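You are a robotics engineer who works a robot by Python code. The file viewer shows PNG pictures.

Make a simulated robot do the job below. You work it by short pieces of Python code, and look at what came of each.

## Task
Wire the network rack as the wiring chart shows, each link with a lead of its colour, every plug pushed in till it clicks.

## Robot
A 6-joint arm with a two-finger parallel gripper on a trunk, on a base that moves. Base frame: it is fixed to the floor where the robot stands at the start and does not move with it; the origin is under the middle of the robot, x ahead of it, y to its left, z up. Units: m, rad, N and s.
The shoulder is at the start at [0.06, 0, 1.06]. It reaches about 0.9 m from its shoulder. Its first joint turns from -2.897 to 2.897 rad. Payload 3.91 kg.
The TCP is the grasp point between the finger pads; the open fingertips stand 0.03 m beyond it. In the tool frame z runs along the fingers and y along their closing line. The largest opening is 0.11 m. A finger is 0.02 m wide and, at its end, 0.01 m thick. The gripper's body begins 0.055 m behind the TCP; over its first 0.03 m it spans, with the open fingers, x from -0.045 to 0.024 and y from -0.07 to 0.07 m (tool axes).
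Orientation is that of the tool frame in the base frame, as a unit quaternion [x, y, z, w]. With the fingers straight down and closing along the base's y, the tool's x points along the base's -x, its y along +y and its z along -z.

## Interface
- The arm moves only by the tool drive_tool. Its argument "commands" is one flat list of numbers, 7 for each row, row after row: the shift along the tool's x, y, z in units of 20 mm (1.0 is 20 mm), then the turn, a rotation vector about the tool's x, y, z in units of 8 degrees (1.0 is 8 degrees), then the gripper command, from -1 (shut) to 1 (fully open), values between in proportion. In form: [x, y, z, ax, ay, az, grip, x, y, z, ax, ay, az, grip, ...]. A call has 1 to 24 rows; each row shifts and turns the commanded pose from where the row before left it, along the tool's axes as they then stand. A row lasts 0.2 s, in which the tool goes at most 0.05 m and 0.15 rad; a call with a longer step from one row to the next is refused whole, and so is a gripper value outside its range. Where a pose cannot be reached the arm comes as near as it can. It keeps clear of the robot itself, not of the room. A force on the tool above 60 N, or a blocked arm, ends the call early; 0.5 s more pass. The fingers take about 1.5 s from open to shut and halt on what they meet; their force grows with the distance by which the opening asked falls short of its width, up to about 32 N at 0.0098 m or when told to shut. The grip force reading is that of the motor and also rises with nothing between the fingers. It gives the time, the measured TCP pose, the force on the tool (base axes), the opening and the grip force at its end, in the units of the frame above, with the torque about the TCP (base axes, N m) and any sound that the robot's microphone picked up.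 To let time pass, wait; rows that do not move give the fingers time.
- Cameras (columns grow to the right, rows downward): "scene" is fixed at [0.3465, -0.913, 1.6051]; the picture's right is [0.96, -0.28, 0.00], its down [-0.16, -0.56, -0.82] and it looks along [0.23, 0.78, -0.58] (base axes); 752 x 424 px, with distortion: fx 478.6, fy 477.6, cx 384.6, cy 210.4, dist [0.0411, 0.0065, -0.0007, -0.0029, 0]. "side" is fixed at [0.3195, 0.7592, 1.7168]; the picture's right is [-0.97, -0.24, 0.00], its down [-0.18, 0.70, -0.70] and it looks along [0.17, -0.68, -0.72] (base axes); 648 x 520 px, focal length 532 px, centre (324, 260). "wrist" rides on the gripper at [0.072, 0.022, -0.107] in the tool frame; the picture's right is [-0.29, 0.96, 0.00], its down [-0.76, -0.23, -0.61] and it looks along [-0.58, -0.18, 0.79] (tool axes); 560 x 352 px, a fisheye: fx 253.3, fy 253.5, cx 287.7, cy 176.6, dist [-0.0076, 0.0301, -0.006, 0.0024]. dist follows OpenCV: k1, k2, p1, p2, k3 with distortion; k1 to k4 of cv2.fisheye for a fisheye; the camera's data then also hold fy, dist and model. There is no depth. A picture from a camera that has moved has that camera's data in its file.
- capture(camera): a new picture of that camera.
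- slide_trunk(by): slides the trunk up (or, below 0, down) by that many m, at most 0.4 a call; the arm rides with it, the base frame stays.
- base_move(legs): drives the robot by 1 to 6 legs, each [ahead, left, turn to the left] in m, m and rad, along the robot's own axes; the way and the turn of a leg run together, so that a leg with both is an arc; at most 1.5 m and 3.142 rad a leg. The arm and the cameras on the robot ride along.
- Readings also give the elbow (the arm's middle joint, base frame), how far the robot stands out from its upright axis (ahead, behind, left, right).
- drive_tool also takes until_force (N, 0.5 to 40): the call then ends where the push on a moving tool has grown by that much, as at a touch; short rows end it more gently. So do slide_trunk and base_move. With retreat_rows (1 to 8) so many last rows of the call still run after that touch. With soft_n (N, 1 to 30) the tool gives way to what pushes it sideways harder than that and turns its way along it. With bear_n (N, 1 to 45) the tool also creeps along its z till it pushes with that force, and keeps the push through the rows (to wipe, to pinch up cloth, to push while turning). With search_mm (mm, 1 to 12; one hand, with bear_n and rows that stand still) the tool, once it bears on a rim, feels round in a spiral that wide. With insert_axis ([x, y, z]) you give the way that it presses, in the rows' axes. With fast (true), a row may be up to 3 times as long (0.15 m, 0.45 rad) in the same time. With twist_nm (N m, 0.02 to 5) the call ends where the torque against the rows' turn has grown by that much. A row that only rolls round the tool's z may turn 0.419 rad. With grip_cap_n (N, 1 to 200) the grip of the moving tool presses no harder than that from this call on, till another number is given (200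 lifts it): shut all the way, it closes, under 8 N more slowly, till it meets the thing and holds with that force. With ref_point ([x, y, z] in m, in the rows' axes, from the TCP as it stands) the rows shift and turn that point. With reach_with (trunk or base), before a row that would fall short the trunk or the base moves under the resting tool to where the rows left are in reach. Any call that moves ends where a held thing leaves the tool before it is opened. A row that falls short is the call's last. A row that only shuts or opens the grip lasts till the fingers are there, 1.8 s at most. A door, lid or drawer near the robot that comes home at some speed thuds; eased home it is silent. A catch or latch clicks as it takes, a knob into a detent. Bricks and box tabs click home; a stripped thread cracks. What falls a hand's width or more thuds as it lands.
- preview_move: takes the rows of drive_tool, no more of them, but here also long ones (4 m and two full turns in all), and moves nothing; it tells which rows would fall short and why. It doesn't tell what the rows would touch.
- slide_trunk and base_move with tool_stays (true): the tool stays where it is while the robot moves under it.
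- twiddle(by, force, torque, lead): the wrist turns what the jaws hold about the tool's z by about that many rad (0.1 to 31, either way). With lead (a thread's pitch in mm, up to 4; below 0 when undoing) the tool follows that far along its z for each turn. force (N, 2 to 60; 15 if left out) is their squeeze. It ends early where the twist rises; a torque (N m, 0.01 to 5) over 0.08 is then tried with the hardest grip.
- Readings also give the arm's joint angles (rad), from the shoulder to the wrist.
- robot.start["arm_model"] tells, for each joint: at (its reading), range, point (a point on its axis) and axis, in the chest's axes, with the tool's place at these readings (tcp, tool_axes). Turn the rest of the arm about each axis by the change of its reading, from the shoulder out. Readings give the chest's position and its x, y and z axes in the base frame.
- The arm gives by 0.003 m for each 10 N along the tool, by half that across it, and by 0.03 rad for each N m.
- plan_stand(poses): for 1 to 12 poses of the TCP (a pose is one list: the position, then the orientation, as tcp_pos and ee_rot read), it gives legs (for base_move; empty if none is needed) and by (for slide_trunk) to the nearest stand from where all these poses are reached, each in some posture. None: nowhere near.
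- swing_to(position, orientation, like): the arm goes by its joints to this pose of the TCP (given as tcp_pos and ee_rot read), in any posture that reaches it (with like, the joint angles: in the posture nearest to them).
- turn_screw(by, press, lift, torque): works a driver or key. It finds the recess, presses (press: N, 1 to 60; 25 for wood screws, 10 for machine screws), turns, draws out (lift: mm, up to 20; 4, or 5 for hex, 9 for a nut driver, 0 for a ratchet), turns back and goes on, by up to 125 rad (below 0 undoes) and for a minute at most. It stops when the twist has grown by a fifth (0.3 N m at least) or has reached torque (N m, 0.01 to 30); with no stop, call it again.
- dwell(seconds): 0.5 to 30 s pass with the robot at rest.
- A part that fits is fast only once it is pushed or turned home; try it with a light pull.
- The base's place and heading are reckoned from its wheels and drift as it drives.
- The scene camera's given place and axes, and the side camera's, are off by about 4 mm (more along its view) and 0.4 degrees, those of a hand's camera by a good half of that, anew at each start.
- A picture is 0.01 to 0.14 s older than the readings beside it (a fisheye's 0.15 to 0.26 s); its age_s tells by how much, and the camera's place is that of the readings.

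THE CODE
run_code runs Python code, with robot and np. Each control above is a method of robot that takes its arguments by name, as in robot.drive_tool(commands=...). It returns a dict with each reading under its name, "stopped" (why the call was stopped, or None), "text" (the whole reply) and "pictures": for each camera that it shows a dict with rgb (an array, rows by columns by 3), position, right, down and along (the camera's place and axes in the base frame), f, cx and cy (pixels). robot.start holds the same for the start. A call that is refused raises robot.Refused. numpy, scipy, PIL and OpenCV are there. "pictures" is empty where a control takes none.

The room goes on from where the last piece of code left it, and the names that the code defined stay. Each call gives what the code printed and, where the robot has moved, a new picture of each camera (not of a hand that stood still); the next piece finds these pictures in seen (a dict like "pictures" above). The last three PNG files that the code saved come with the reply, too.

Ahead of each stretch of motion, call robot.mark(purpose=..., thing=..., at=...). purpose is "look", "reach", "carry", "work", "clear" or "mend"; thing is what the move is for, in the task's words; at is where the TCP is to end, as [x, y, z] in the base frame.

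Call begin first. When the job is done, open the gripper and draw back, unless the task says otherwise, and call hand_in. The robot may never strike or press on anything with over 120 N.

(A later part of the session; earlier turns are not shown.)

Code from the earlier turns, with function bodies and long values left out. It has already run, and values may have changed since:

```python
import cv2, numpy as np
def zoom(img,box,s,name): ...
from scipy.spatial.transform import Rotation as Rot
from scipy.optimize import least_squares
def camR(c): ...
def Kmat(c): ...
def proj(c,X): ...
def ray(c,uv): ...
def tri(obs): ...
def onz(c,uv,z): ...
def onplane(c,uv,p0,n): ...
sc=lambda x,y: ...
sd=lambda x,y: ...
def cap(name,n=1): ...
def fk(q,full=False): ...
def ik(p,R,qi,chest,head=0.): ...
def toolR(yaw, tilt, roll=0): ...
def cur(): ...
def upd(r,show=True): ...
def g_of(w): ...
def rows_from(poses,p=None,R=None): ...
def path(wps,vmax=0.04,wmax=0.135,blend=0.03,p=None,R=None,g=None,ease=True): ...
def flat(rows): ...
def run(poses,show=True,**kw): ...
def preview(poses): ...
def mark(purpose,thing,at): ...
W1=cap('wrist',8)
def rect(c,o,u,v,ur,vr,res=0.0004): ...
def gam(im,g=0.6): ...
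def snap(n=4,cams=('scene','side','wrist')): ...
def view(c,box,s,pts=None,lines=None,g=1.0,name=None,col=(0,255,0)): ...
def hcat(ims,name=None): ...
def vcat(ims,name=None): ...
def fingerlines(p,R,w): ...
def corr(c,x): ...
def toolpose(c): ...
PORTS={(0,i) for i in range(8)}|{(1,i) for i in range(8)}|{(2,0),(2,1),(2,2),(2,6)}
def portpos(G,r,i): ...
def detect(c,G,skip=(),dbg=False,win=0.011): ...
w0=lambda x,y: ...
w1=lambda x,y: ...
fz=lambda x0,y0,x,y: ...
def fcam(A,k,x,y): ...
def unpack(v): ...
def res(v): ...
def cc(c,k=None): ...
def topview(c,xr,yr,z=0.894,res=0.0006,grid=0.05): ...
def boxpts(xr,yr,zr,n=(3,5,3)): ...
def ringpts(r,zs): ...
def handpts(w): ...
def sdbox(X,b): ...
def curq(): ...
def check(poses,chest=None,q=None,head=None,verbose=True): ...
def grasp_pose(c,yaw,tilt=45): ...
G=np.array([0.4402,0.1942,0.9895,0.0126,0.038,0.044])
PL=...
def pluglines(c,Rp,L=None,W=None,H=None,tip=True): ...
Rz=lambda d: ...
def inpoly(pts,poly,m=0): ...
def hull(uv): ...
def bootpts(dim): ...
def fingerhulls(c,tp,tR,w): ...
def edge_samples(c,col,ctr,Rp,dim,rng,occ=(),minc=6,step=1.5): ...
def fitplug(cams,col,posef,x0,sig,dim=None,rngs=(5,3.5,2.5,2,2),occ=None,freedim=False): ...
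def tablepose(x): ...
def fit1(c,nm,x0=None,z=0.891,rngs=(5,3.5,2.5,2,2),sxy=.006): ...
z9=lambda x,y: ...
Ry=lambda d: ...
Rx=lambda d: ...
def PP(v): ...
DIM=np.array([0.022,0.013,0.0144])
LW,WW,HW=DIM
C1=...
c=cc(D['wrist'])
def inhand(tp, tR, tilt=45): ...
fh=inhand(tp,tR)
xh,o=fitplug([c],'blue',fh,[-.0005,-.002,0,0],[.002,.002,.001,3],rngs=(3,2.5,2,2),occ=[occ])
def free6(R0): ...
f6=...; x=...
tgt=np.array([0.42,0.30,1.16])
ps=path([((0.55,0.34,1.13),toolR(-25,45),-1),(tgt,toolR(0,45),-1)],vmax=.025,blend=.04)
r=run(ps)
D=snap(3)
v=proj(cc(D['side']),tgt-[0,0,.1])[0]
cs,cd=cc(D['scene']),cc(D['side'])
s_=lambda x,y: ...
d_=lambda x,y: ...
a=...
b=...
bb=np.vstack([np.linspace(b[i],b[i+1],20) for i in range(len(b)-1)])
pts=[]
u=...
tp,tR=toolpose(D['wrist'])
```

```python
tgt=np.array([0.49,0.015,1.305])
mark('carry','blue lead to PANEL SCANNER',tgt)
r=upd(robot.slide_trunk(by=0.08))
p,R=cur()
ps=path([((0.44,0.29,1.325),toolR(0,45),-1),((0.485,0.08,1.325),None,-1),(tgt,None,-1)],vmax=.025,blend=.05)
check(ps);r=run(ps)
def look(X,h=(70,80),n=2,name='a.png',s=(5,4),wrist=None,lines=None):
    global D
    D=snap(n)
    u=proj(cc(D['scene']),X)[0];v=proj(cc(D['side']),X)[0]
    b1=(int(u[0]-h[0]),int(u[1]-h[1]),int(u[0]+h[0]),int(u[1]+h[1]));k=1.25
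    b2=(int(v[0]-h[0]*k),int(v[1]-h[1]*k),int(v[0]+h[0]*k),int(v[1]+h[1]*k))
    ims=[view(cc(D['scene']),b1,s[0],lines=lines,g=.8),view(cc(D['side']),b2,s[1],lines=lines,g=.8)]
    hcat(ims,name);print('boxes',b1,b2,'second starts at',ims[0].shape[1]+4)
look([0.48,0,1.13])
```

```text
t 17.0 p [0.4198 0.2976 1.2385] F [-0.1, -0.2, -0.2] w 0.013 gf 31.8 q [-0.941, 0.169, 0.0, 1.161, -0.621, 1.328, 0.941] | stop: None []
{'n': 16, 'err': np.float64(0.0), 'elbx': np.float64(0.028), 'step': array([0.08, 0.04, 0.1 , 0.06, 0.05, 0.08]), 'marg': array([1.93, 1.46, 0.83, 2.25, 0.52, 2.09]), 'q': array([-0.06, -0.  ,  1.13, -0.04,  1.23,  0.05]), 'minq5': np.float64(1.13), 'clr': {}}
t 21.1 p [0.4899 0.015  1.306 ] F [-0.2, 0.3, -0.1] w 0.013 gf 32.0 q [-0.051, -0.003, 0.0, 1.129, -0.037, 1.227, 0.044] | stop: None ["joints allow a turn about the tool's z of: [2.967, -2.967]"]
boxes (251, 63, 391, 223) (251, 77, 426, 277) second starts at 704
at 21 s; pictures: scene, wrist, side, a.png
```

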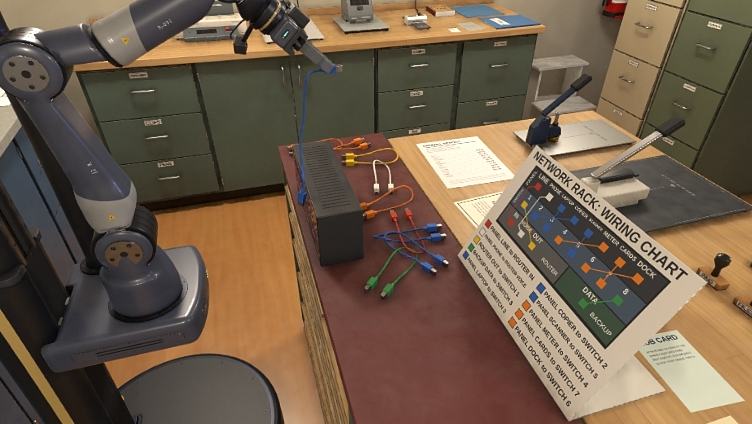

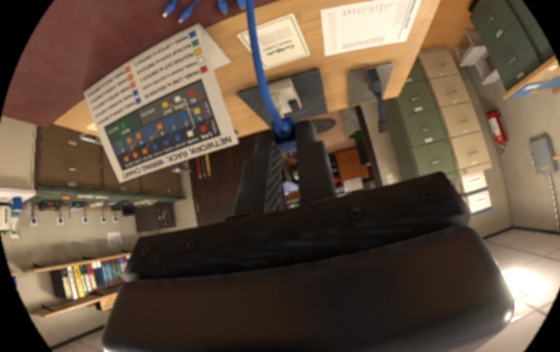

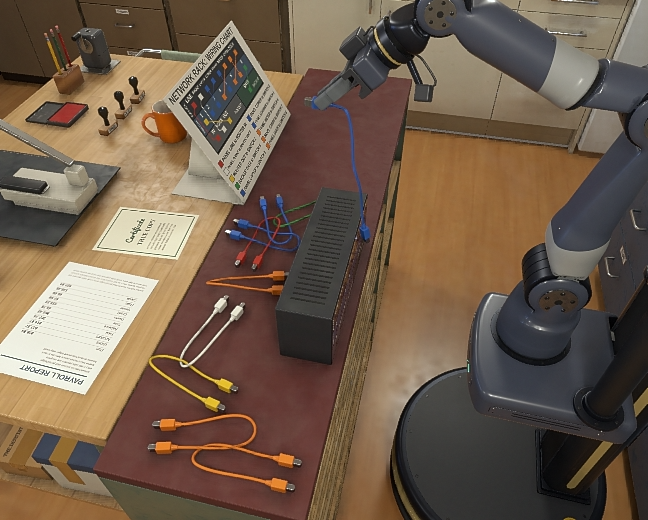

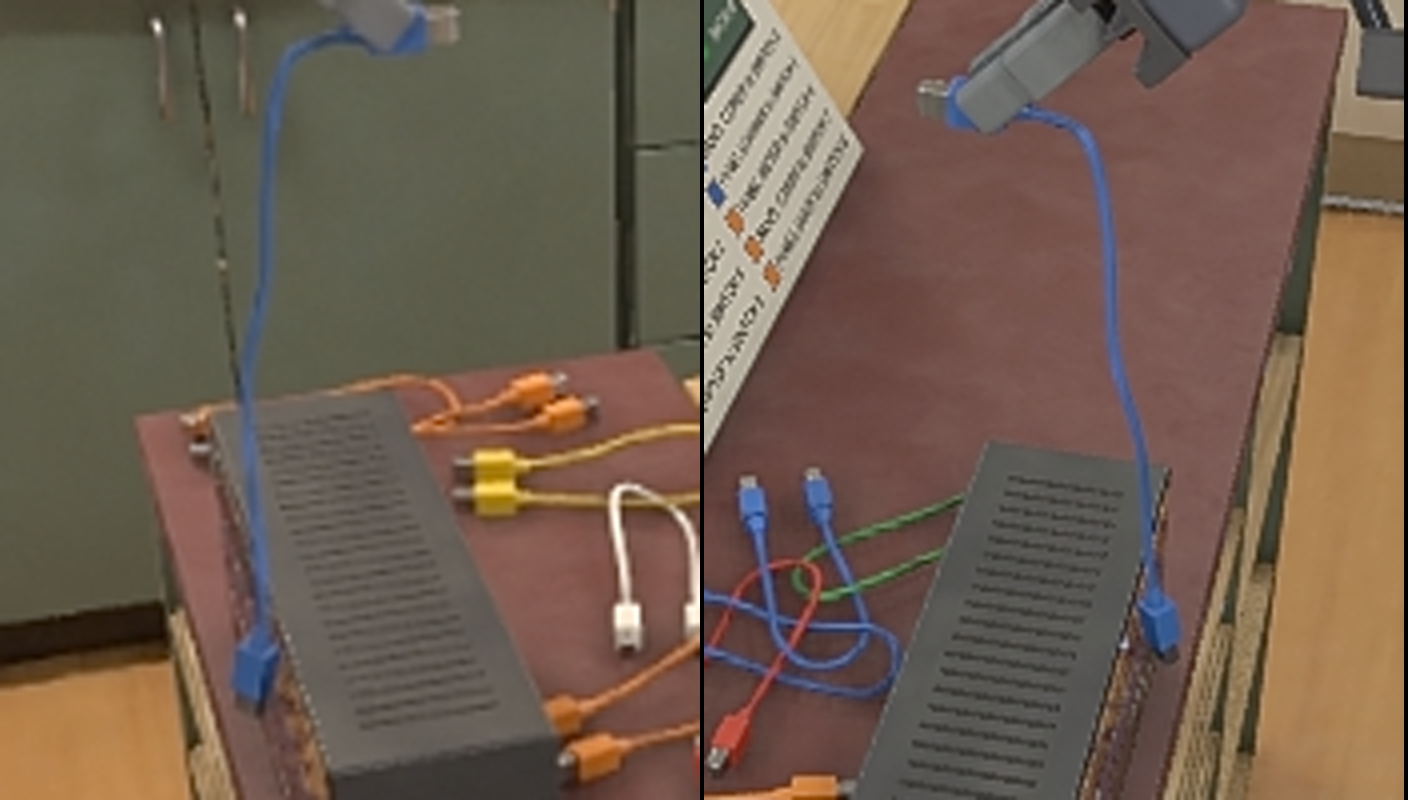

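```python
cs,cd=cc(D['scene']),cc(D['side'])
def px(b,s,x,y,off=0): return np.array([b[0]+(x-off+.5)/s-.5,b[1]+(y+.5)/s-.5])
s_=lambda x,y:px((251,63),5,x,y);d_=lambda x,y:px((251,77),4,x,y,704)
print('free',tri([(cs,s_(256,673)),(cd,d_(1160,622))]))
print('boot end',tri([(cs,s_(263,625)),(cd,d_(1151,580))]))
print('tip',tri([(cs,s_(255,712)),(cd,d_(1168,658))]))
print('tip held',tri([(cs,s_(458,23)),(cd,d_(920,97))]))
a=np.array([s_(*p) for p in [(320,40),(287,62),(272,130),(265,230),(257,320),(245,400),(250,480),(260,570)]])
b=np.array([d_(*p) for p in [(1030,113),(1065,120),(1090,150),(1105,220),(1110,300),(1119,385),(1140,450),(1146,530),(1151,580)]])
bb=np.vstack([np.linspace(b[i],b[i+1],20) for i in range(len(b)-1)])
for u in a:
    best=min(((tri([(cs,u),(cd,v)])) for v in bb),key=lambda t:t[1].sum());print(best[0])
tp,tR=toolpose(D['wrist']);print(tp,cur()[0],inhand(tp,tR)(xh)[0])
look([0.43,0.02,1.02],h=(20,20),s=(15,12),n=4)
```

```text
free (array([ 0.427 , -0.0029,  1.0048]), array([0.1808, 0.2007]))
boot end (array([ 0.4327, -0.0039,  1.03  ]), array([0.3303, 0.3719]))
tip (array([ 0.4231, -0.0018,  0.983 ]), array([0.5324, 0.6016]))
tip held (array([0.5362, 0.0159, 1.2815]), array([0.2282, 0.3074]))
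[0.4815 0.016  1.2798]
[0.4684 0.0183 1.2716]
[0.46   0.0197 1.2444]
[0.4538 0.0245 1.2008]
[0.4468 0.0274 1.1601]
[0.4377 0.0245 1.1254]
[0.4355 0.017  1.0909]
[0.4341 0.005  1.0526]
[0.4903 0.015  1.3058] [0.4899 0.015  1.306 ] [0.5115 0.015  1.2822]
boxes (281, 165, 321, 205) (336, 209, 386, 259) second starts at 604
at 21 s; pictures: a.png
```

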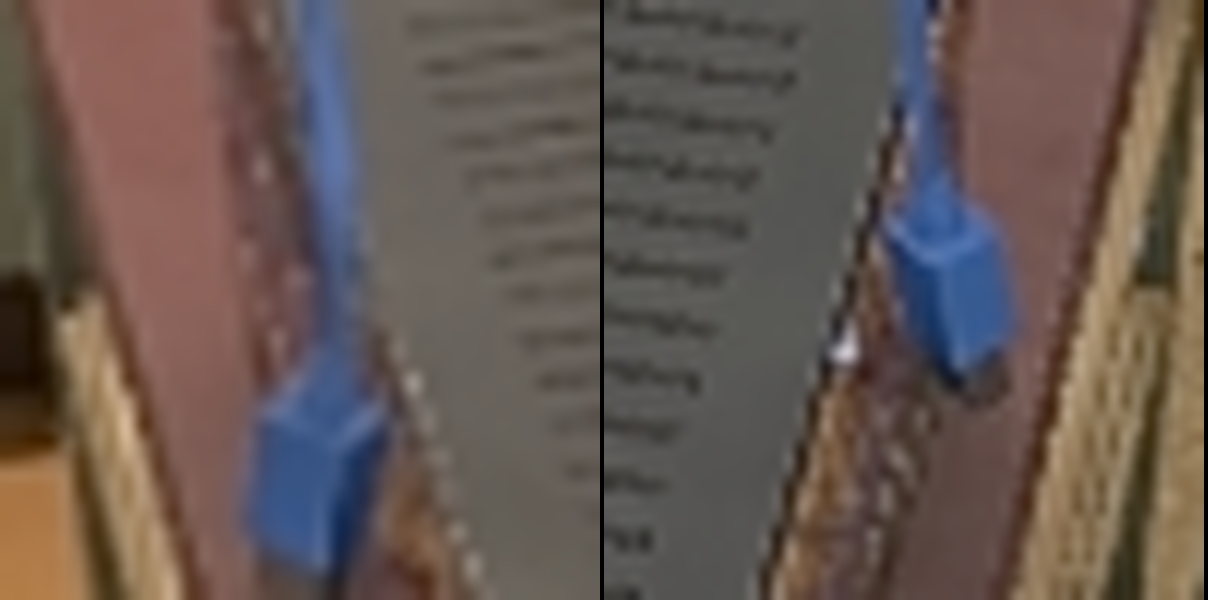

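```python
upd(robot.dwell(seconds=1.0))
look([0.45,0,1.13])
```

```text
t 22.3 p [0.49   0.0151 1.306 ] F [-0.3, 0.0, -0.3] w 0.013 gf 31.9 q [-0.052, -0.002, 0.0, 1.129, -0.038, 1.227, 0.044] | stop: None ['mean force: [0.1, -0.03, -0.33]']
boxes (236, 65, 376, 225) (268, 79, 443, 279) second starts at 704
at 22 s; pictures: scene, wrist, side, a.png
```

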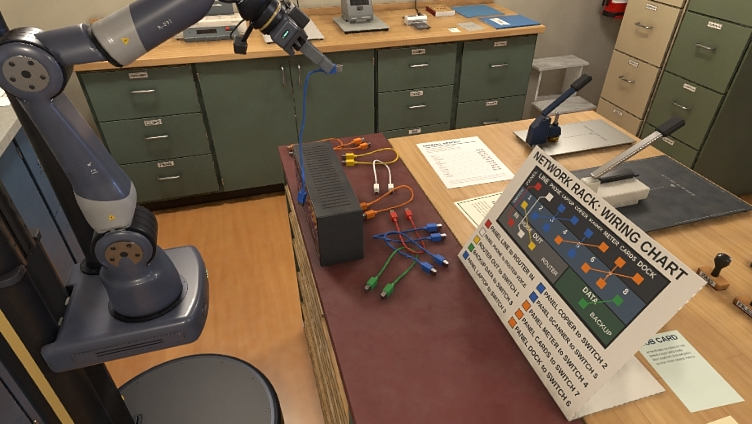

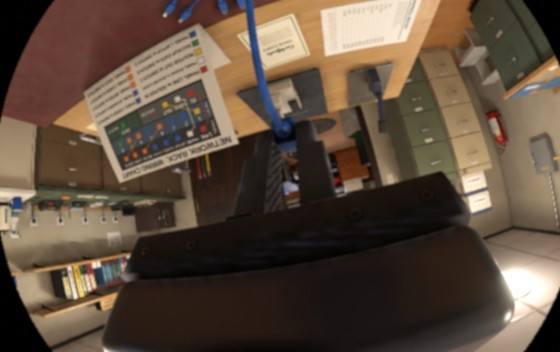

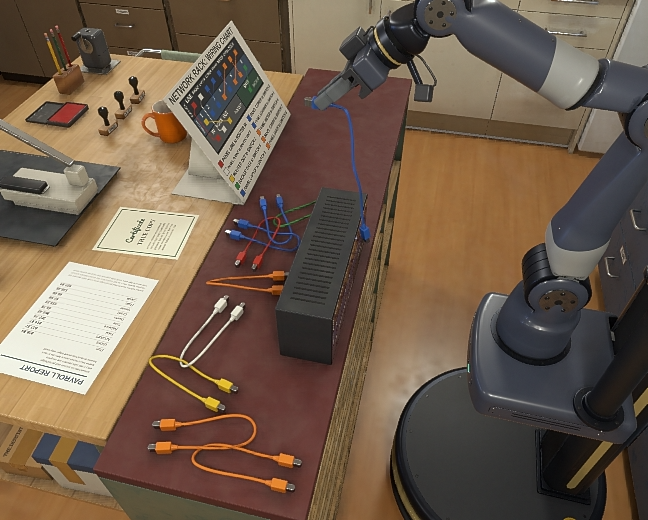

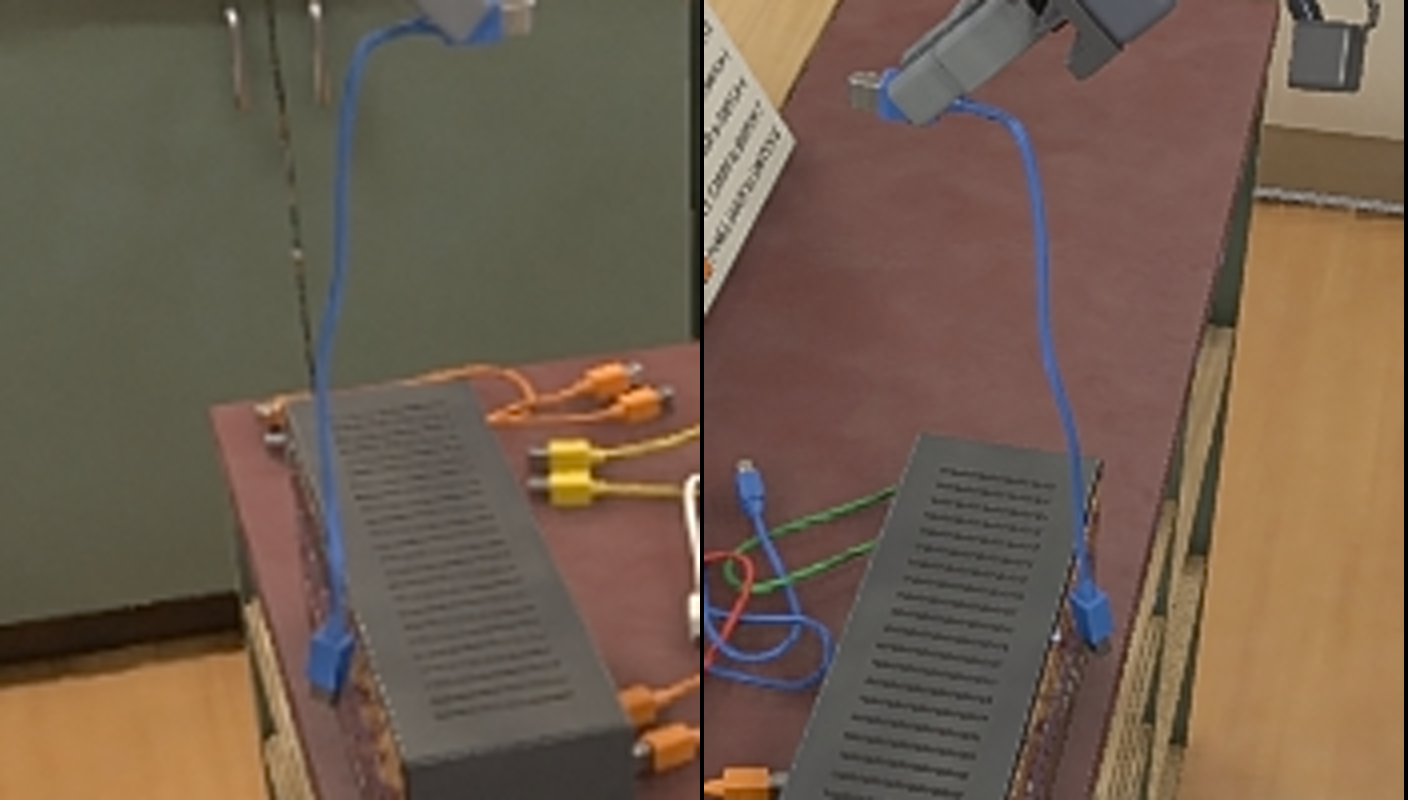

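```python
tgt=np.array([0.455,0.03,1.18])
mark('carry','blue lead to PANEL SCANNER',tgt)
ps=path([((0.495,0.012,1.36),toolR(0,45),-1),((0.555,0.0,1.362),None,-1),((0.545,0.005,1.31),None,-1),((0.50,0.02,1.24),None,-1),(tgt,None,-1)],vmax=.016,blend=.015)
check(ps);r=run(ps)
look([0.46,0,1.08],h=(55,60),s=(6,5))
```

```text
{'n': 22, 'err': np.float64(0.0), 'elbx': np.float64(-0.025), 'step': array([0.01, 0.04, 0.09, 0.01, 0.05, 0.02]), 'marg': array([2.74, 1.31, 0.68, 2.75, 0.59, 2.84]), 'q': array([-0.12, -0.15,  1.64, -0.12,  0.88,  0.16]), 'minq5': np.float64(0.79), 'clr': {}}
t 27.0 p [0.4556 0.0296 1.1816] F [0.1, 0.7, -0.9] w 0.013 gf 32.0 q [-0.115, -0.154, 0.0, 1.632, -0.105, 0.88, 0.152] | stop: None ["joints allow a turn about the tool's z of: [2.793, -3.142]"]
boxes (258, 105, 368, 225) (280, 125, 417, 275) second starts at 664
at 27 s; pictures: scene, wrist, side, a.png
```

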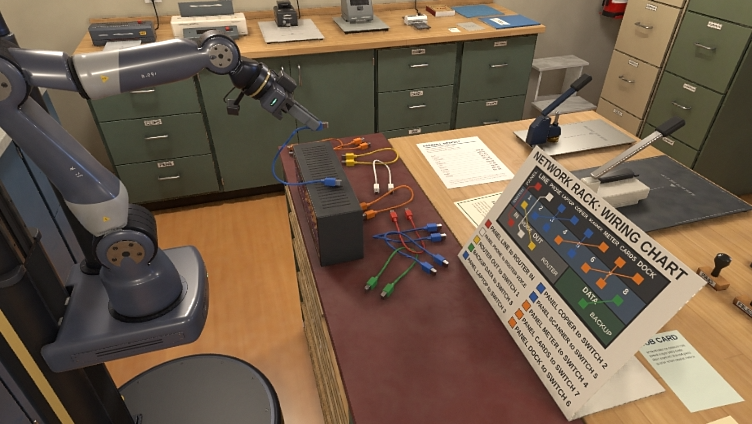

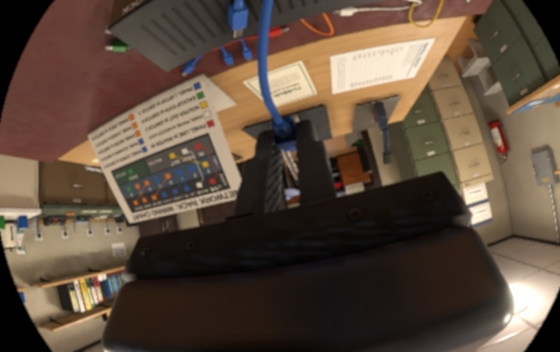

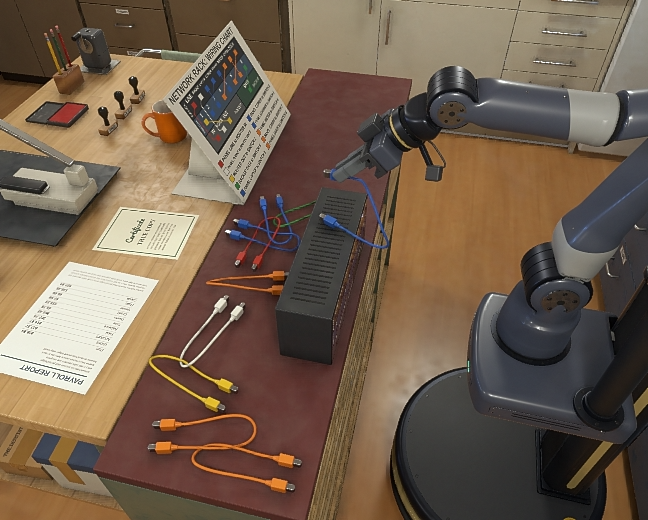

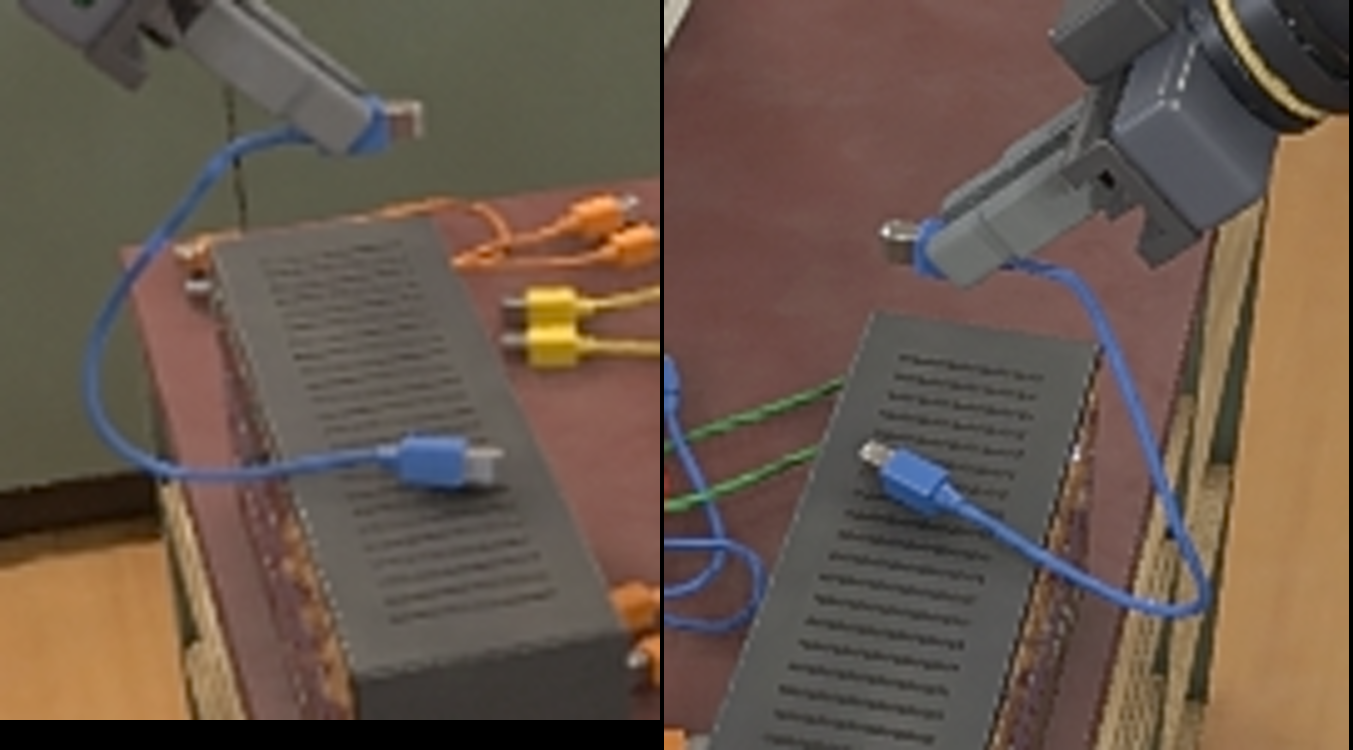

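```python
def fit6(cams,col,X,R0,sp=.008,sr=.35,rngs=(4,3,2.5,2,2),occ=None):
    f6=free6(R0);x,o=fitplug(cams,col,f6,[*X,0,0,0],[sp]*3+[sr]*3,rngs=rngs,occ=occ);c_,R_=f6(x)
    return c_,R_,o
def eul(R): return Rot.from_matrix(R).as_euler('ZYX',degrees=True).round(1)
cs,cd,cw=cc(D['scene']),cc(D['side']),cc(D['wrist'])
X,e=tri([(cs,px((258,105),6,432,462)),(cd,px((280,125),5,915,480,664))]);print(X,e)
for r0 in(-40,0,40):
    c_,R_,o=fit6([cw,cs,cd],'blue',X,Rz(-25)@Rx(r0));print(c_,eul(R_),o['med'],o['n'])
TIP=0.014
def insert_pose(G,k,gap,xh=(0,-0.002,0,0),tilt=45):
    """tool pose with the plug's tip gap in front of the face"""
    yaw=np.degrees(G[3]);R=toolR(yaw,tilt+xh[3]);Rp0=R@toolR(0,tilt).T
    ctr=portpos(G,*k)-Rz(yaw)[:,0]*(gap+TIP+DIM[0]/2)
    return ctr-Rp0@np.array([xh[0],xh[2],xh[1]])-0.03*R[:,2],R
pi_,Ri=insert_pose(G,(0,4),0.012);print(pi_)
mark('carry','blue lead to PANEL SCANNER',pi_)
ps=path([((0.40,0.04,1.10),Ri,-1),(pi_+[-.002,0,.04],Ri,-1),(pi_,Ri,-1)],vmax=.02,blend=.015)
check(ps);r=run(ps)
look([0.44,0.02,1.0],h=(55,60),s=(6,5))
```

```text
[0.4939 0.007  1.0287] [0.4602 0.5321]
[0.4916 0.0075 1.0273] [-25.4   1.  -15.9] 0.2316898618876752 [42, 16, 21]
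[0.4916 0.0075 1.0273] [-25.6   1.8 -15.8] 0.2285504305914171 [41, 16, 21]
[0.4918 0.0078 1.0278] [-17.9  -8.1  26.7] 0.30007075137947636 [42, 18, 22]
[0.3839 0.0415 1.0127]
{'n': 11, 'err': np.float64(0.0), 'elbx': np.float64(-0.073), 'step': array([0.02, 0.03, 0.07, 0.04, 0.07, 0.05]), 'marg': array([2.64, 1.17, 0.45, 2.49, 1.15, 2.5 ]), 'q': array([-0.22, -0.23,  2.21, -0.38,  0.42,  0.5 ]), 'minq5': np.float64(0.32), 'clr': {('rack', 'fing'): (0.028, 10)}}
t 29.8 p [0.3841 0.0427 1.012 ] F [0.0, 0.3, 0.0] w 0.013 gf 31.9 q [-0.215, -0.232, 0.0, 2.206, -0.347, 0.417, 0.463] | stop: None ["joints allow a turn about the tool's z of: [2.443, -3.491]"]
boxes (251, 132, 361, 252) (287, 165, 424, 315) second starts at 664
at 30 s; pictures: scene, wrist, side, a.png
```

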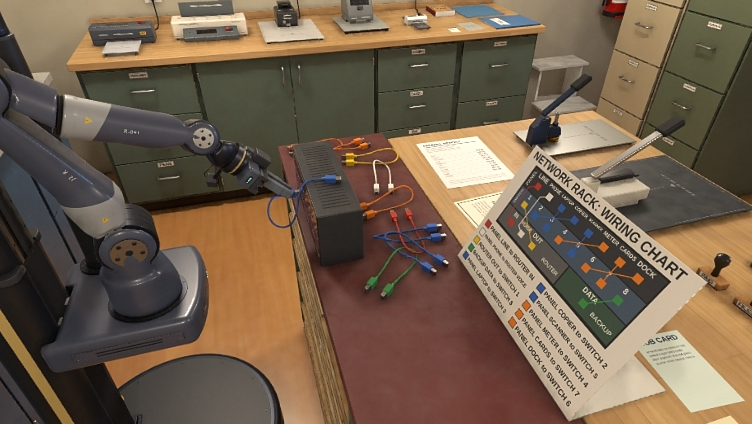

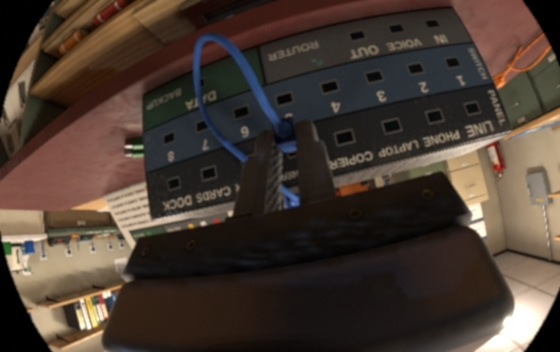

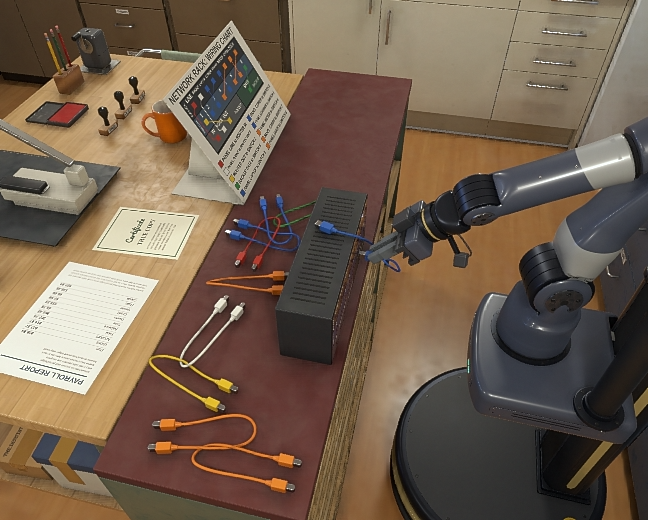

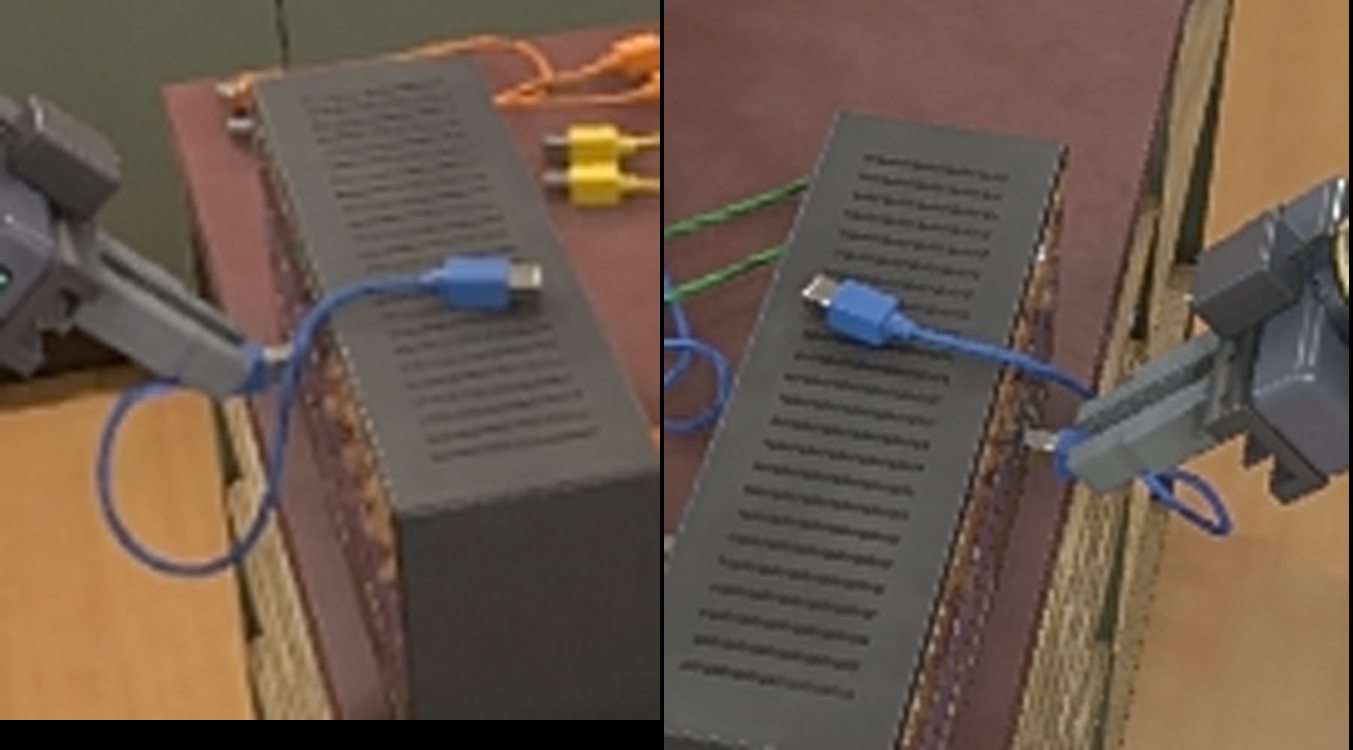

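```python
def occl(c,tp,tR,w):
    H=[h for s_,h in fingerhulls(c,tp,tR,w)]
    H.append(np.array([[135,238],[470,165],[520,352],[100,352]],float))
    return H
def portcorners(G,k,m=1.0):
    u=np.array([np.sin(G[3]),-np.cos(G[3]),0]);X=portpos(G,*k)
    return np.array([X+a*u*.006*m+np.array([0,0,b*.00375*m]) for a,b in((1,1),(1,-1),(-1,-1),(-1,1),(1,1))])
USED=set()
def locate(craw,G0,w=0.013,verbose=True):
    c=cc(craw);tp,tR=toolpose(craw);H=occl(c,tp,tR,w)
    rgb=c['rgb'].astype(float);sat=(rgb.max(2)-rgb.min(2))
    G1=G0.copy()
    for it in range(2):
        skip=set(USED)
        for k in PORTS:
            uv=proj(c,portcorners(G1,k,1.3))
            if any(inpoly(uv,h,1.0).any() for h in H): skip.add(k)
        Dt=detect(c,G1,skip)
        ks=list(Dt);UV=np.array([Dt[k] for k in ks])
        def f(v):
            g=np.r_[v[:4],G0[4:]];X=np.array([portpos(g,*k) for k in ks])
            c2=corr(c,np.r_[0,0,0,v[4:7]])
            return np.r_[((proj(c2,X)-UV)/.15).ravel(),v[4:7]/.003,(v[3]-G0[3])/.01,(v[:3]-G0[:3])/.01]
        s=least_squares(f,np.r_[G1[:4],0,0,0],loss='soft_l1',x_scale=.001);G1=np.r_[s.x[:4],G0[4:]]
    if verbose: print('ports',len(ks),'G',G1[:4],'camrot',s.x[4:],'rms px',round(np.sqrt(np.mean(s.fun[:2*len(ks)]**2))*.15,2),'max',round(abs(s.fun[:2*len(ks)]).max()*.15,2))
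    return G1,corr(c,np.r_[0,0,0,s.x[4:7]]),Dt
D['wrist']={**D['wrist'],**cap('wrist',6)}
G2,c2,Dt2=locate(D['wrist'],G)
G1_,c1_,Dt1=locate(W1,G,0.11)
tp,tR=toolpose(D['wrist']);cw=cc(D['wrist']);print(tp,cur()[0],eul(tR@toolR(0,45).T))
occ=[h for s_,h in fingerhulls(cw,tp,tR,0.013)];fh=inhand(tp,tR)
xh,o=fitplug([cw],'blue',fh,[-.0005,-.002,0,0],[.002,.002,.001,3],rngs=(3,2.5,2,2),occ=[occ]);print(xh,o['n'],o['med'])
L=pluglines(*fh(xh),tip=False)+[portcorners(G2,k) for k in PORTS]
hcat([view(cw,(240,85,360,175),6,g=.6),view(cw,(240,85,360,175),6,g=.6,lines=L)],'a.png');
```

```text
ports 17 G [0.4411 0.1934 0.99   0.0112] camrot [-0.0008 -0.     -0.0002] rms px 0.19 max 0.89
ports 18 G [0.4404 0.1947 0.9883 0.012 ] camrot [-0.0026  0.0003 -0.    ] rms px 0.04 max 0.1
[0.3848 0.0417 1.0133] [0.3841 0.0427 1.012 ] [0.9 0.1 0.2]
[-0.0004 -0.0022  0.0003 -0.0316] [14] 0.05474643318959966
at 30 s; pictures: a.png
```

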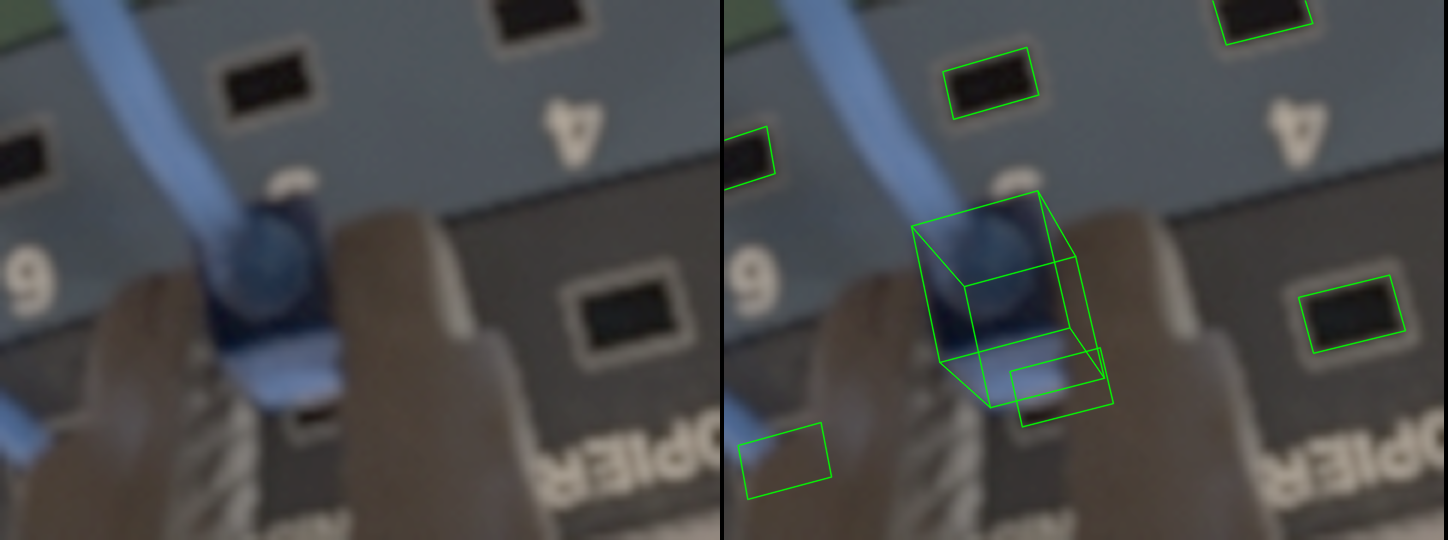

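```python
c=cc(C1['wrist']);ims=[]
for nm in('y2','y1'):
    x,o=fit1(c,nm,[*PL[nm][0][:2],168],z=0.887,rngs=(8,6,4,3,2))
    c_,R_,o=fit6([c],'yellow',[x[0],x[1],.887],Rz(x[2]),sp=.004,sr=.03,rngs=(3,2,2));print(c_,eul(R_),o['med'])
    u=proj(c,c_+R_[:,0]*.008)[0];b=(u[0]-38,u[1]-38,u[0]+38,u[1]+38)
    ims.append(hcat([view(c,b,8,g=.7),view(c,b,8,g=.7,lines=pluglines(c_,R_))]))
vcat(ims,'a.png');
```

```text
[0.6095 0.3187 0.8875] [168.8   1.8  -0.3] 0.04510008359118678
[0.6158 0.3585 0.8888] [169.1   0.2  -1.8] 0.0759955919140228
at 30 s; pictures: a.png
```

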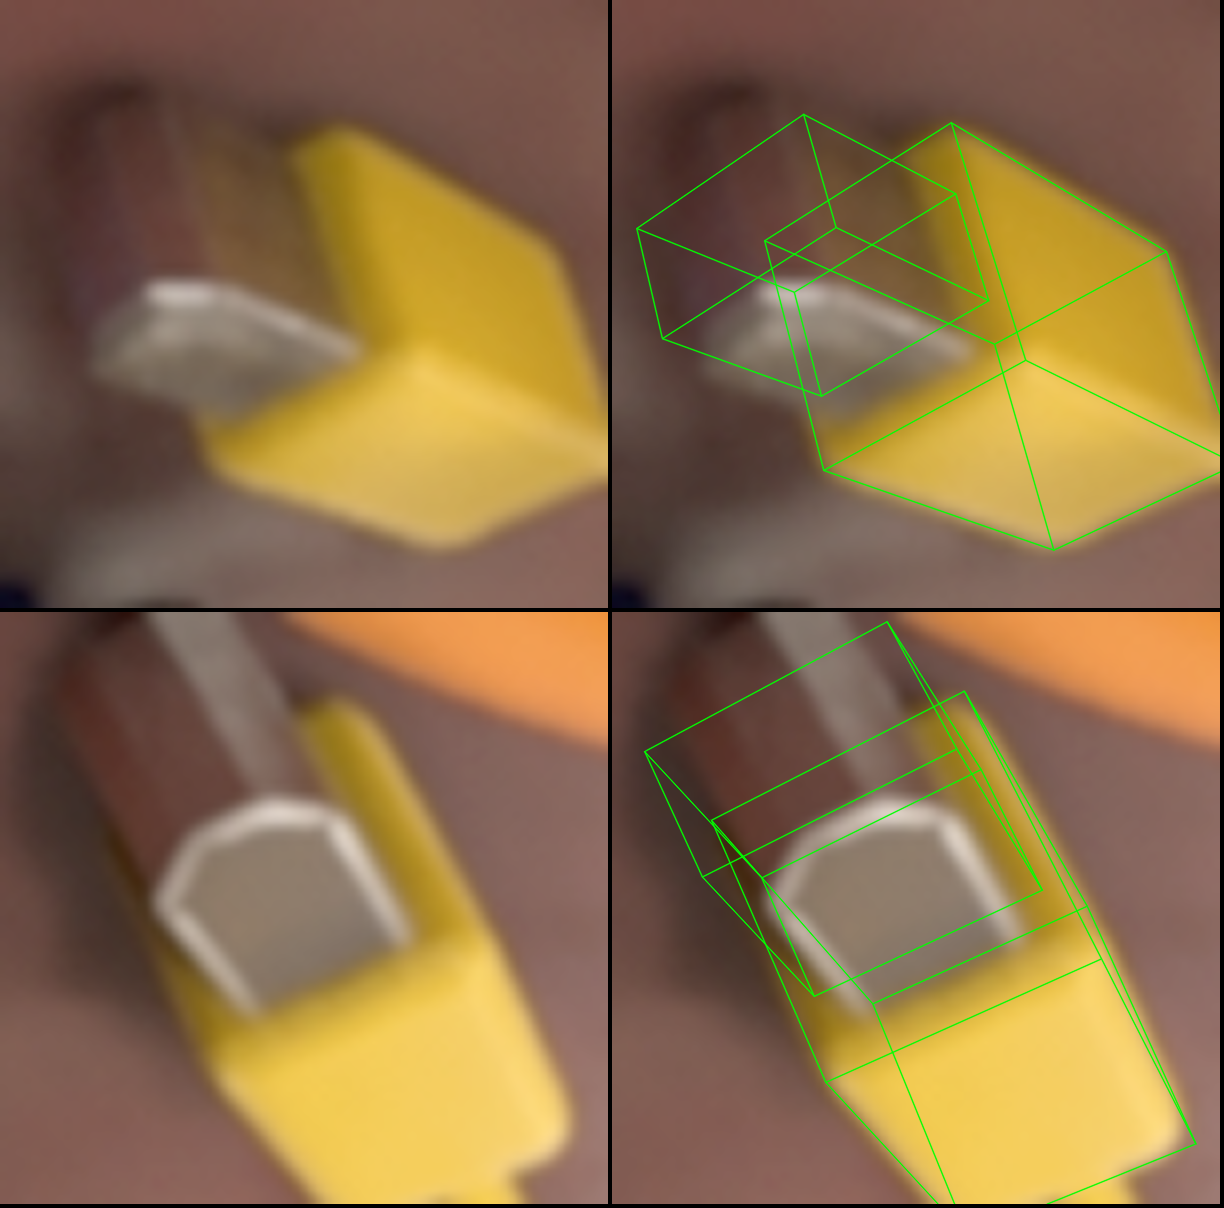

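```python
def tiplines(c_,R_,L=.0125,w=.0078,h=.011,ch=.0025,wn=.0035):
    x0=DIM[0]/2;prof=np.array([[x0,w/2],[x0+L-ch,w/2],[x0+L,wn/2],[x0+L,-wn/2],[x0+L-ch,-w/2],[x0,-w/2]])
    a=np.c_[prof,np.full(6,h/2)];b=np.c_[prof,np.full(6,-h/2)]
    return [l@R_.T+c_ for l in [a,b]+[np.array([a[i],b[i]]) for i in range(6)]]
ims=[]
for nm in('y2','y1'):
    x,o=fit1(c,nm,[*PL[nm][0][:2],168],z=0.887,rngs=(8,6,4,3,2))
    c_,R_,o=fit6([c],'yellow',[x[0],x[1],.887],Rz(x[2]),sp=.004,sr=.03,rngs=(3,2,2))
    u=proj(c,c_+R_[:,0]*.008)[0];b=(u[0]-38,u[1]-38,u[0]+38,u[1]+38)
    ims.append(view(c,b,8,g=.7,lines=tiplines(c_,R_)))
hcat(ims,'a.png')
def plug_to_tool(ctr,Rp,xh=(0,-0.002,0,0),tilt=45):
    Rp0=Rp@Ry(-xh[3]);R=Rp0@toolR(0,tilt)
    return ctr-Rp0@np.array([xh[0],xh[2],xh[1]])-0.03*R[:,2],R
TIP=0.0125
def port_plug(G,k,gap,roll):
    Rp=Rz(np.degrees(G[3]))@Rx(roll);return portpos(G,*k)-Rp[:,0]*(gap+TIP+DIM[0]/2),Rp
G=np.array([0.4408,0.194,0.9892,0.0116,0.038,0.044])
wps=[]
for t in np.linspace(0,1,7)[1:]:
    a,_=port_plug(G,(0,4),.013,0);b,_=port_plug(G,(1,4),.012,0)
    wps.append((*plug_to_tool(a+(b-a)*t,port_plug(G,(1,4),0,-90*t)[1],xh),-1))
ps=path(wps,vmax=.02,wmax=.11,blend=.005);check(ps);
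for k,roll in (((1,4),-90),((1,4),90),((2,0),-90),((2,2),-90),((2,6),90),((1,7),90),((1,0),-90),((0,7),90)):
    p_,R_=plug_to_tool(*port_plug(G,k,-TIP,roll),xh);print(k,roll,p_)
    check([(p_,R_,g_of(.016))],q=np.array([roll/110,0,2,roll/60,1.5,0]))
```

```text
{'n': 16, 'err': np.float64(0.0), 'elbx': np.float64(-0.046), 'step': array([0.09, 0.08, 0.01, 0.24, 0.09, 0.2 ]), 'marg': array([2.  , 1.25, 0.45, 1.35, 0.42, 1.73]), 'q': array([-0.86,  0.67,  2.17, -1.51,  1.59,  1.26]), 'minq5': np.float64(0.35), 'clr': {('rack', 'fing'): (0.026, 15)}}
(1, 4) -90 [0.4105 0.0651 0.9455]
{'n': 1, 'err': np.float64(0.0), 'elbx': np.float64(0.204), 'step': array([0.02, 0.68, 0.12, 0.07, 0.07, 1.23]), 'marg': array([2.07, 1.38, 0.54, 1.29, 0.44, 1.78]), 'q': array([-0.79,  0.68,  2.12, -1.57,  1.57,  1.23]), 'minq5': np.float64(1.47), 'clr': {('rack', 'fing'): (0.001, 0), ('table', 'body'): (0.025, 0)}}
(1, 4) 90 [0.411  0.0182 0.9449]
{'n': 1, 'err': np.float64(0.0), 'elbx': np.float64(0.225), 'step': array([0.26, 0.65, 0.26, 0.28, 0.02, 1.34]), 'marg': array([2.31, 1.41, 0.39, 1.08, 0.49, 1.66]), 'q': array([ 0.56,  0.65,  2.26,  1.78,  1.52, -1.34]), 'minq5': np.float64(1.42), 'clr': {('rack', 'fing'): (0.001, 0), ('table', 'body'): (0.023, 0)}}
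(2, 0) -90 [0.4087 0.2171 0.9015]
{'n': 1, 'err': np.float64(0.0), 'elbx': np.float64(0.195), 'step': array([0.24, 0.94, 0.3 , 0.16, 0.2 , 1.08]), 'marg': array([1.8 , 1.12, 0.96, 1.52, 0.31, 1.92]), 'q': array([-1.06,  0.94,  1.7 , -1.34,  1.7 ,  1.08]), 'minq5': np.float64(1.6), 'clr': {('rack', 'fing'): (0.003, 0), ('table', 'body'): (0.016, 0), ('table', 'fing'): (-0.005, 0)}}
(2, 2) -90 [0.4096 0.1411 0.9015]
{'n': 1, 'err': np.float64(0.0), 'elbx': np.float64(0.211), 'step': array([0.13, 0.87, 0.09, 0.07, 0.12, 1.22]), 'marg': array([1.91, 1.19, 0.74, 1.44, 0.38, 1.78]), 'q': array([-0.95,  0.87,  1.91, -1.43,  1.62,  1.22]), 'minq5': np.float64(1.53), 'clr': {('rack', 'fing'): (0.002, 0), ('table', 'body'): (0.015, 0), ('table', 'fing'): (-0.005, 0)}}
(2, 6) 90 [ 0.4119 -0.0578  0.9009]
{'n': 1, 'err': np.float64(0.0), 'elbx': np.float64(0.238), 'step': array([0.04, 0.84, 0.09, 0.07, 0.07, 1.36]), 'marg': array([2.08, 1.22, 0.56, 1.3 , 0.44, 1.64]), 'q': array([ 0.78,  0.84,  2.09,  1.57,  1.57, -1.36]), 'minq5': np.float64(1.47), 'clr': {('rack', 'fing'): (-0.0, 0), ('table', 'body'): (0.011, 0), ('table', 'fing'): (-0.005, 0)}}
(1, 7) 90 [ 0.4123 -0.0958  0.9449]
{'n': 1, 'err': np.float64(0.0), 'elbx': np.float64(0.199), 'step': array([0.04, 0.71, 0.02, 0.01, 0.1 , 1.16]), 'marg': array([2.  , 1.35, 0.63, 1.37, 0.4 , 1.84]), 'q': array([ 0.86,  0.71,  2.02,  1.49,  1.6 , -1.16]), 'minq5': np.float64(1.51), 'clr': {('rack', 'fing'): (-0.0, 0), ('table', 'body'): (0.022, 0)}}
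(1, 0) -90 [0.4087 0.2171 0.9455]
{'n': 1, 'err': np.float64(0.0), 'elbx': np.float64(0.181), 'step': array([0.24, 0.83, 0.29, 0.15, 0.22, 0.98]), 'marg': array([1.8 , 1.23, 0.94, 1.51, 0.29, 2.02]), 'q': array([-1.06,  0.83,  1.71, -1.35,  1.72,  0.98]), 'minq5': np.float64(1.62), 'clr': {('rack', 'fing'): (0.003, 0), ('table', 'body'): (0.027, 0)}}
(0, 7) 90 [ 0.4123 -0.0958  0.9889]
{'n': 1, 'err': np.float64(0.0), 'elbx': np.float64(0.172), 'step': array([0.04, 0.57, 0.02, 0.  , 0.12, 1.03]), 'marg': array([2.  , 1.49, 0.63, 1.37, 0.39, 1.97]), 'q': array([ 0.86,  0.57,  2.02,  1.5 ,  1.62, -1.03]), 'minq5': np.float64(1.52), 'clr': {('rack', 'fing'): (-0.0, 0)}}
at 30 s; pictures: a.png
```

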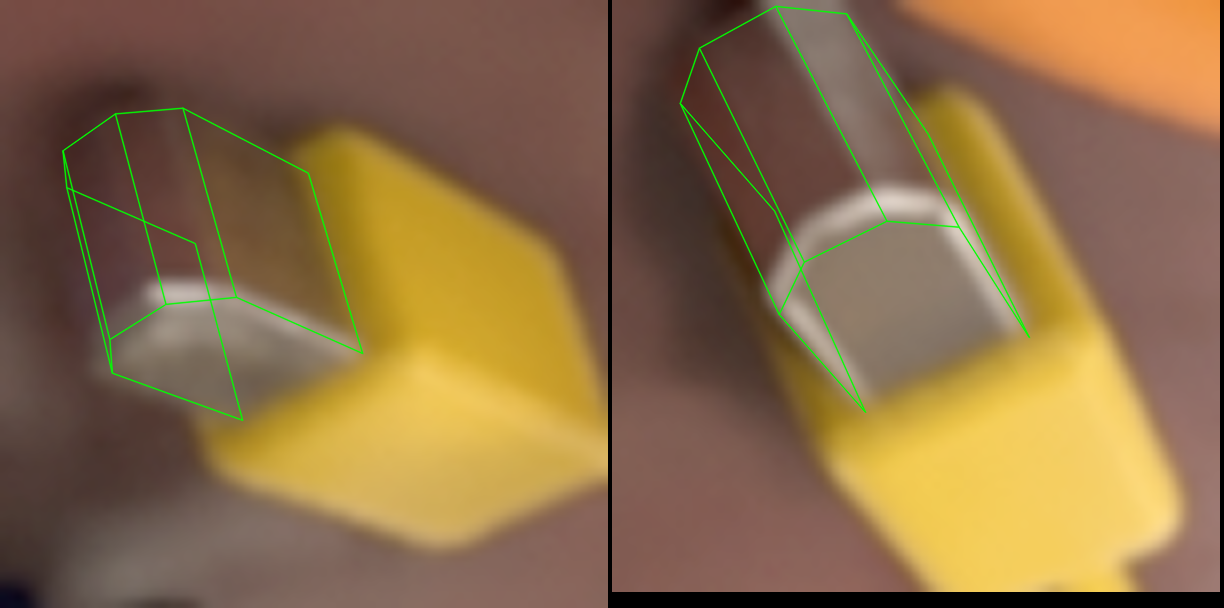

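```python
TIP=0.0135
def pluglines(c,Rp,L=None,W=None,H=None,tip=True):
    L=L or LW;W=W or WW;H=H or HW
    def bx(x0,x1,w,h):
        a=np.array([[x0,w/2,h/2],[x0,-w/2,h/2],[x0,-w/2,-h/2],[x0,w/2,-h/2],[x0,w/2,h/2]]);b=a.copy();b[:,0]=x1
        return [a,b]+[np.array([a[i],b[i]]) for i in range(4)]
    Ls=bx(-L/2,L/2,W,H)+(bx(L/2,L/2+TIP,.008,.0115) if tip else [])
    return [l@Rp.T+c for l in Ls]
wps=[]
for t in np.linspace(0,1,7)[1:]:
    a,_=port_plug(G,(0,4),.011,0);b,_=port_plug(G,(1,4),.008,0)
    wps.append((*plug_to_tool(a+(b-a)*t,port_plug(G,(1,4),0,-90*t)[1],xh),-1))
ps=path(wps,vmax=.02,wmax=.11,blend=.005)
mark('carry','blue lead to SWITCH 5',ps[-1][0])
r=run(ps)
look([0.44,0.02,0.98],h=(55,60),s=(6,5),n=4)
def measure(col,xh0,tilt=45,name='b.png',sig=(.001,.0012,.0008,1.0)):
    global G2,cw,xh,fh
    tp,tR=toolpose(D['wrist']);cw=cc(D['wrist'])
    G2,c2,Dt=locate(D['wrist'],G)
    occ=[h for s_,h in fingerhulls(cw,tp,tR,0.013)];fh=inhand(tp,tR,tilt)
    xh,o=fitplug([cw],col,fh,xh0,sig,rngs=(3,2.5,2,2),occ=[occ]);print('xh',xh,o['n'],o['med'])
    L=pluglines(*fh(xh),tip=False)+[portcorners(G2,k) for k in PORTS]
    hcat([view(cw,(240,85,360,175),5,g=.6),view(cw,(240,85,360,175),5,g=.6,lines=L)],name)
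    return fh(xh)
c_,R_=measure('blue',xh);print(c_+R_[:,0]*(TIP+.011)-portpos(G2,1,4),eul(R_))
```

```text
t 33.3 p [0.3892 0.0659 0.9444] F [0.0, 0.4, -0.2] w 0.013 gf 31.9 q [-0.85, 0.67, 0.0, 2.159, -1.52, 1.588, 1.257] | stop: None ["joints allow a turn about the tool's z of: [1.745, -4.189]"]
boxes (252, 139, 362, 259) (286, 173, 424, 323) second starts at 664
ports 4 G [0.4433 0.1933 0.9901 0.0003] camrot [ 0.0002  0.0002 -0.0147] rms px 0.15 max 0.35
xh [-0.     -0.0049 -0.0009 -2.5645] [20] 0.28645702582884197
[-0.0073 -0.0011 -0.0007] [  3.1   0.2 -90.2]
at 33 s; pictures: scene, wrist, side, a.png, b.png
```

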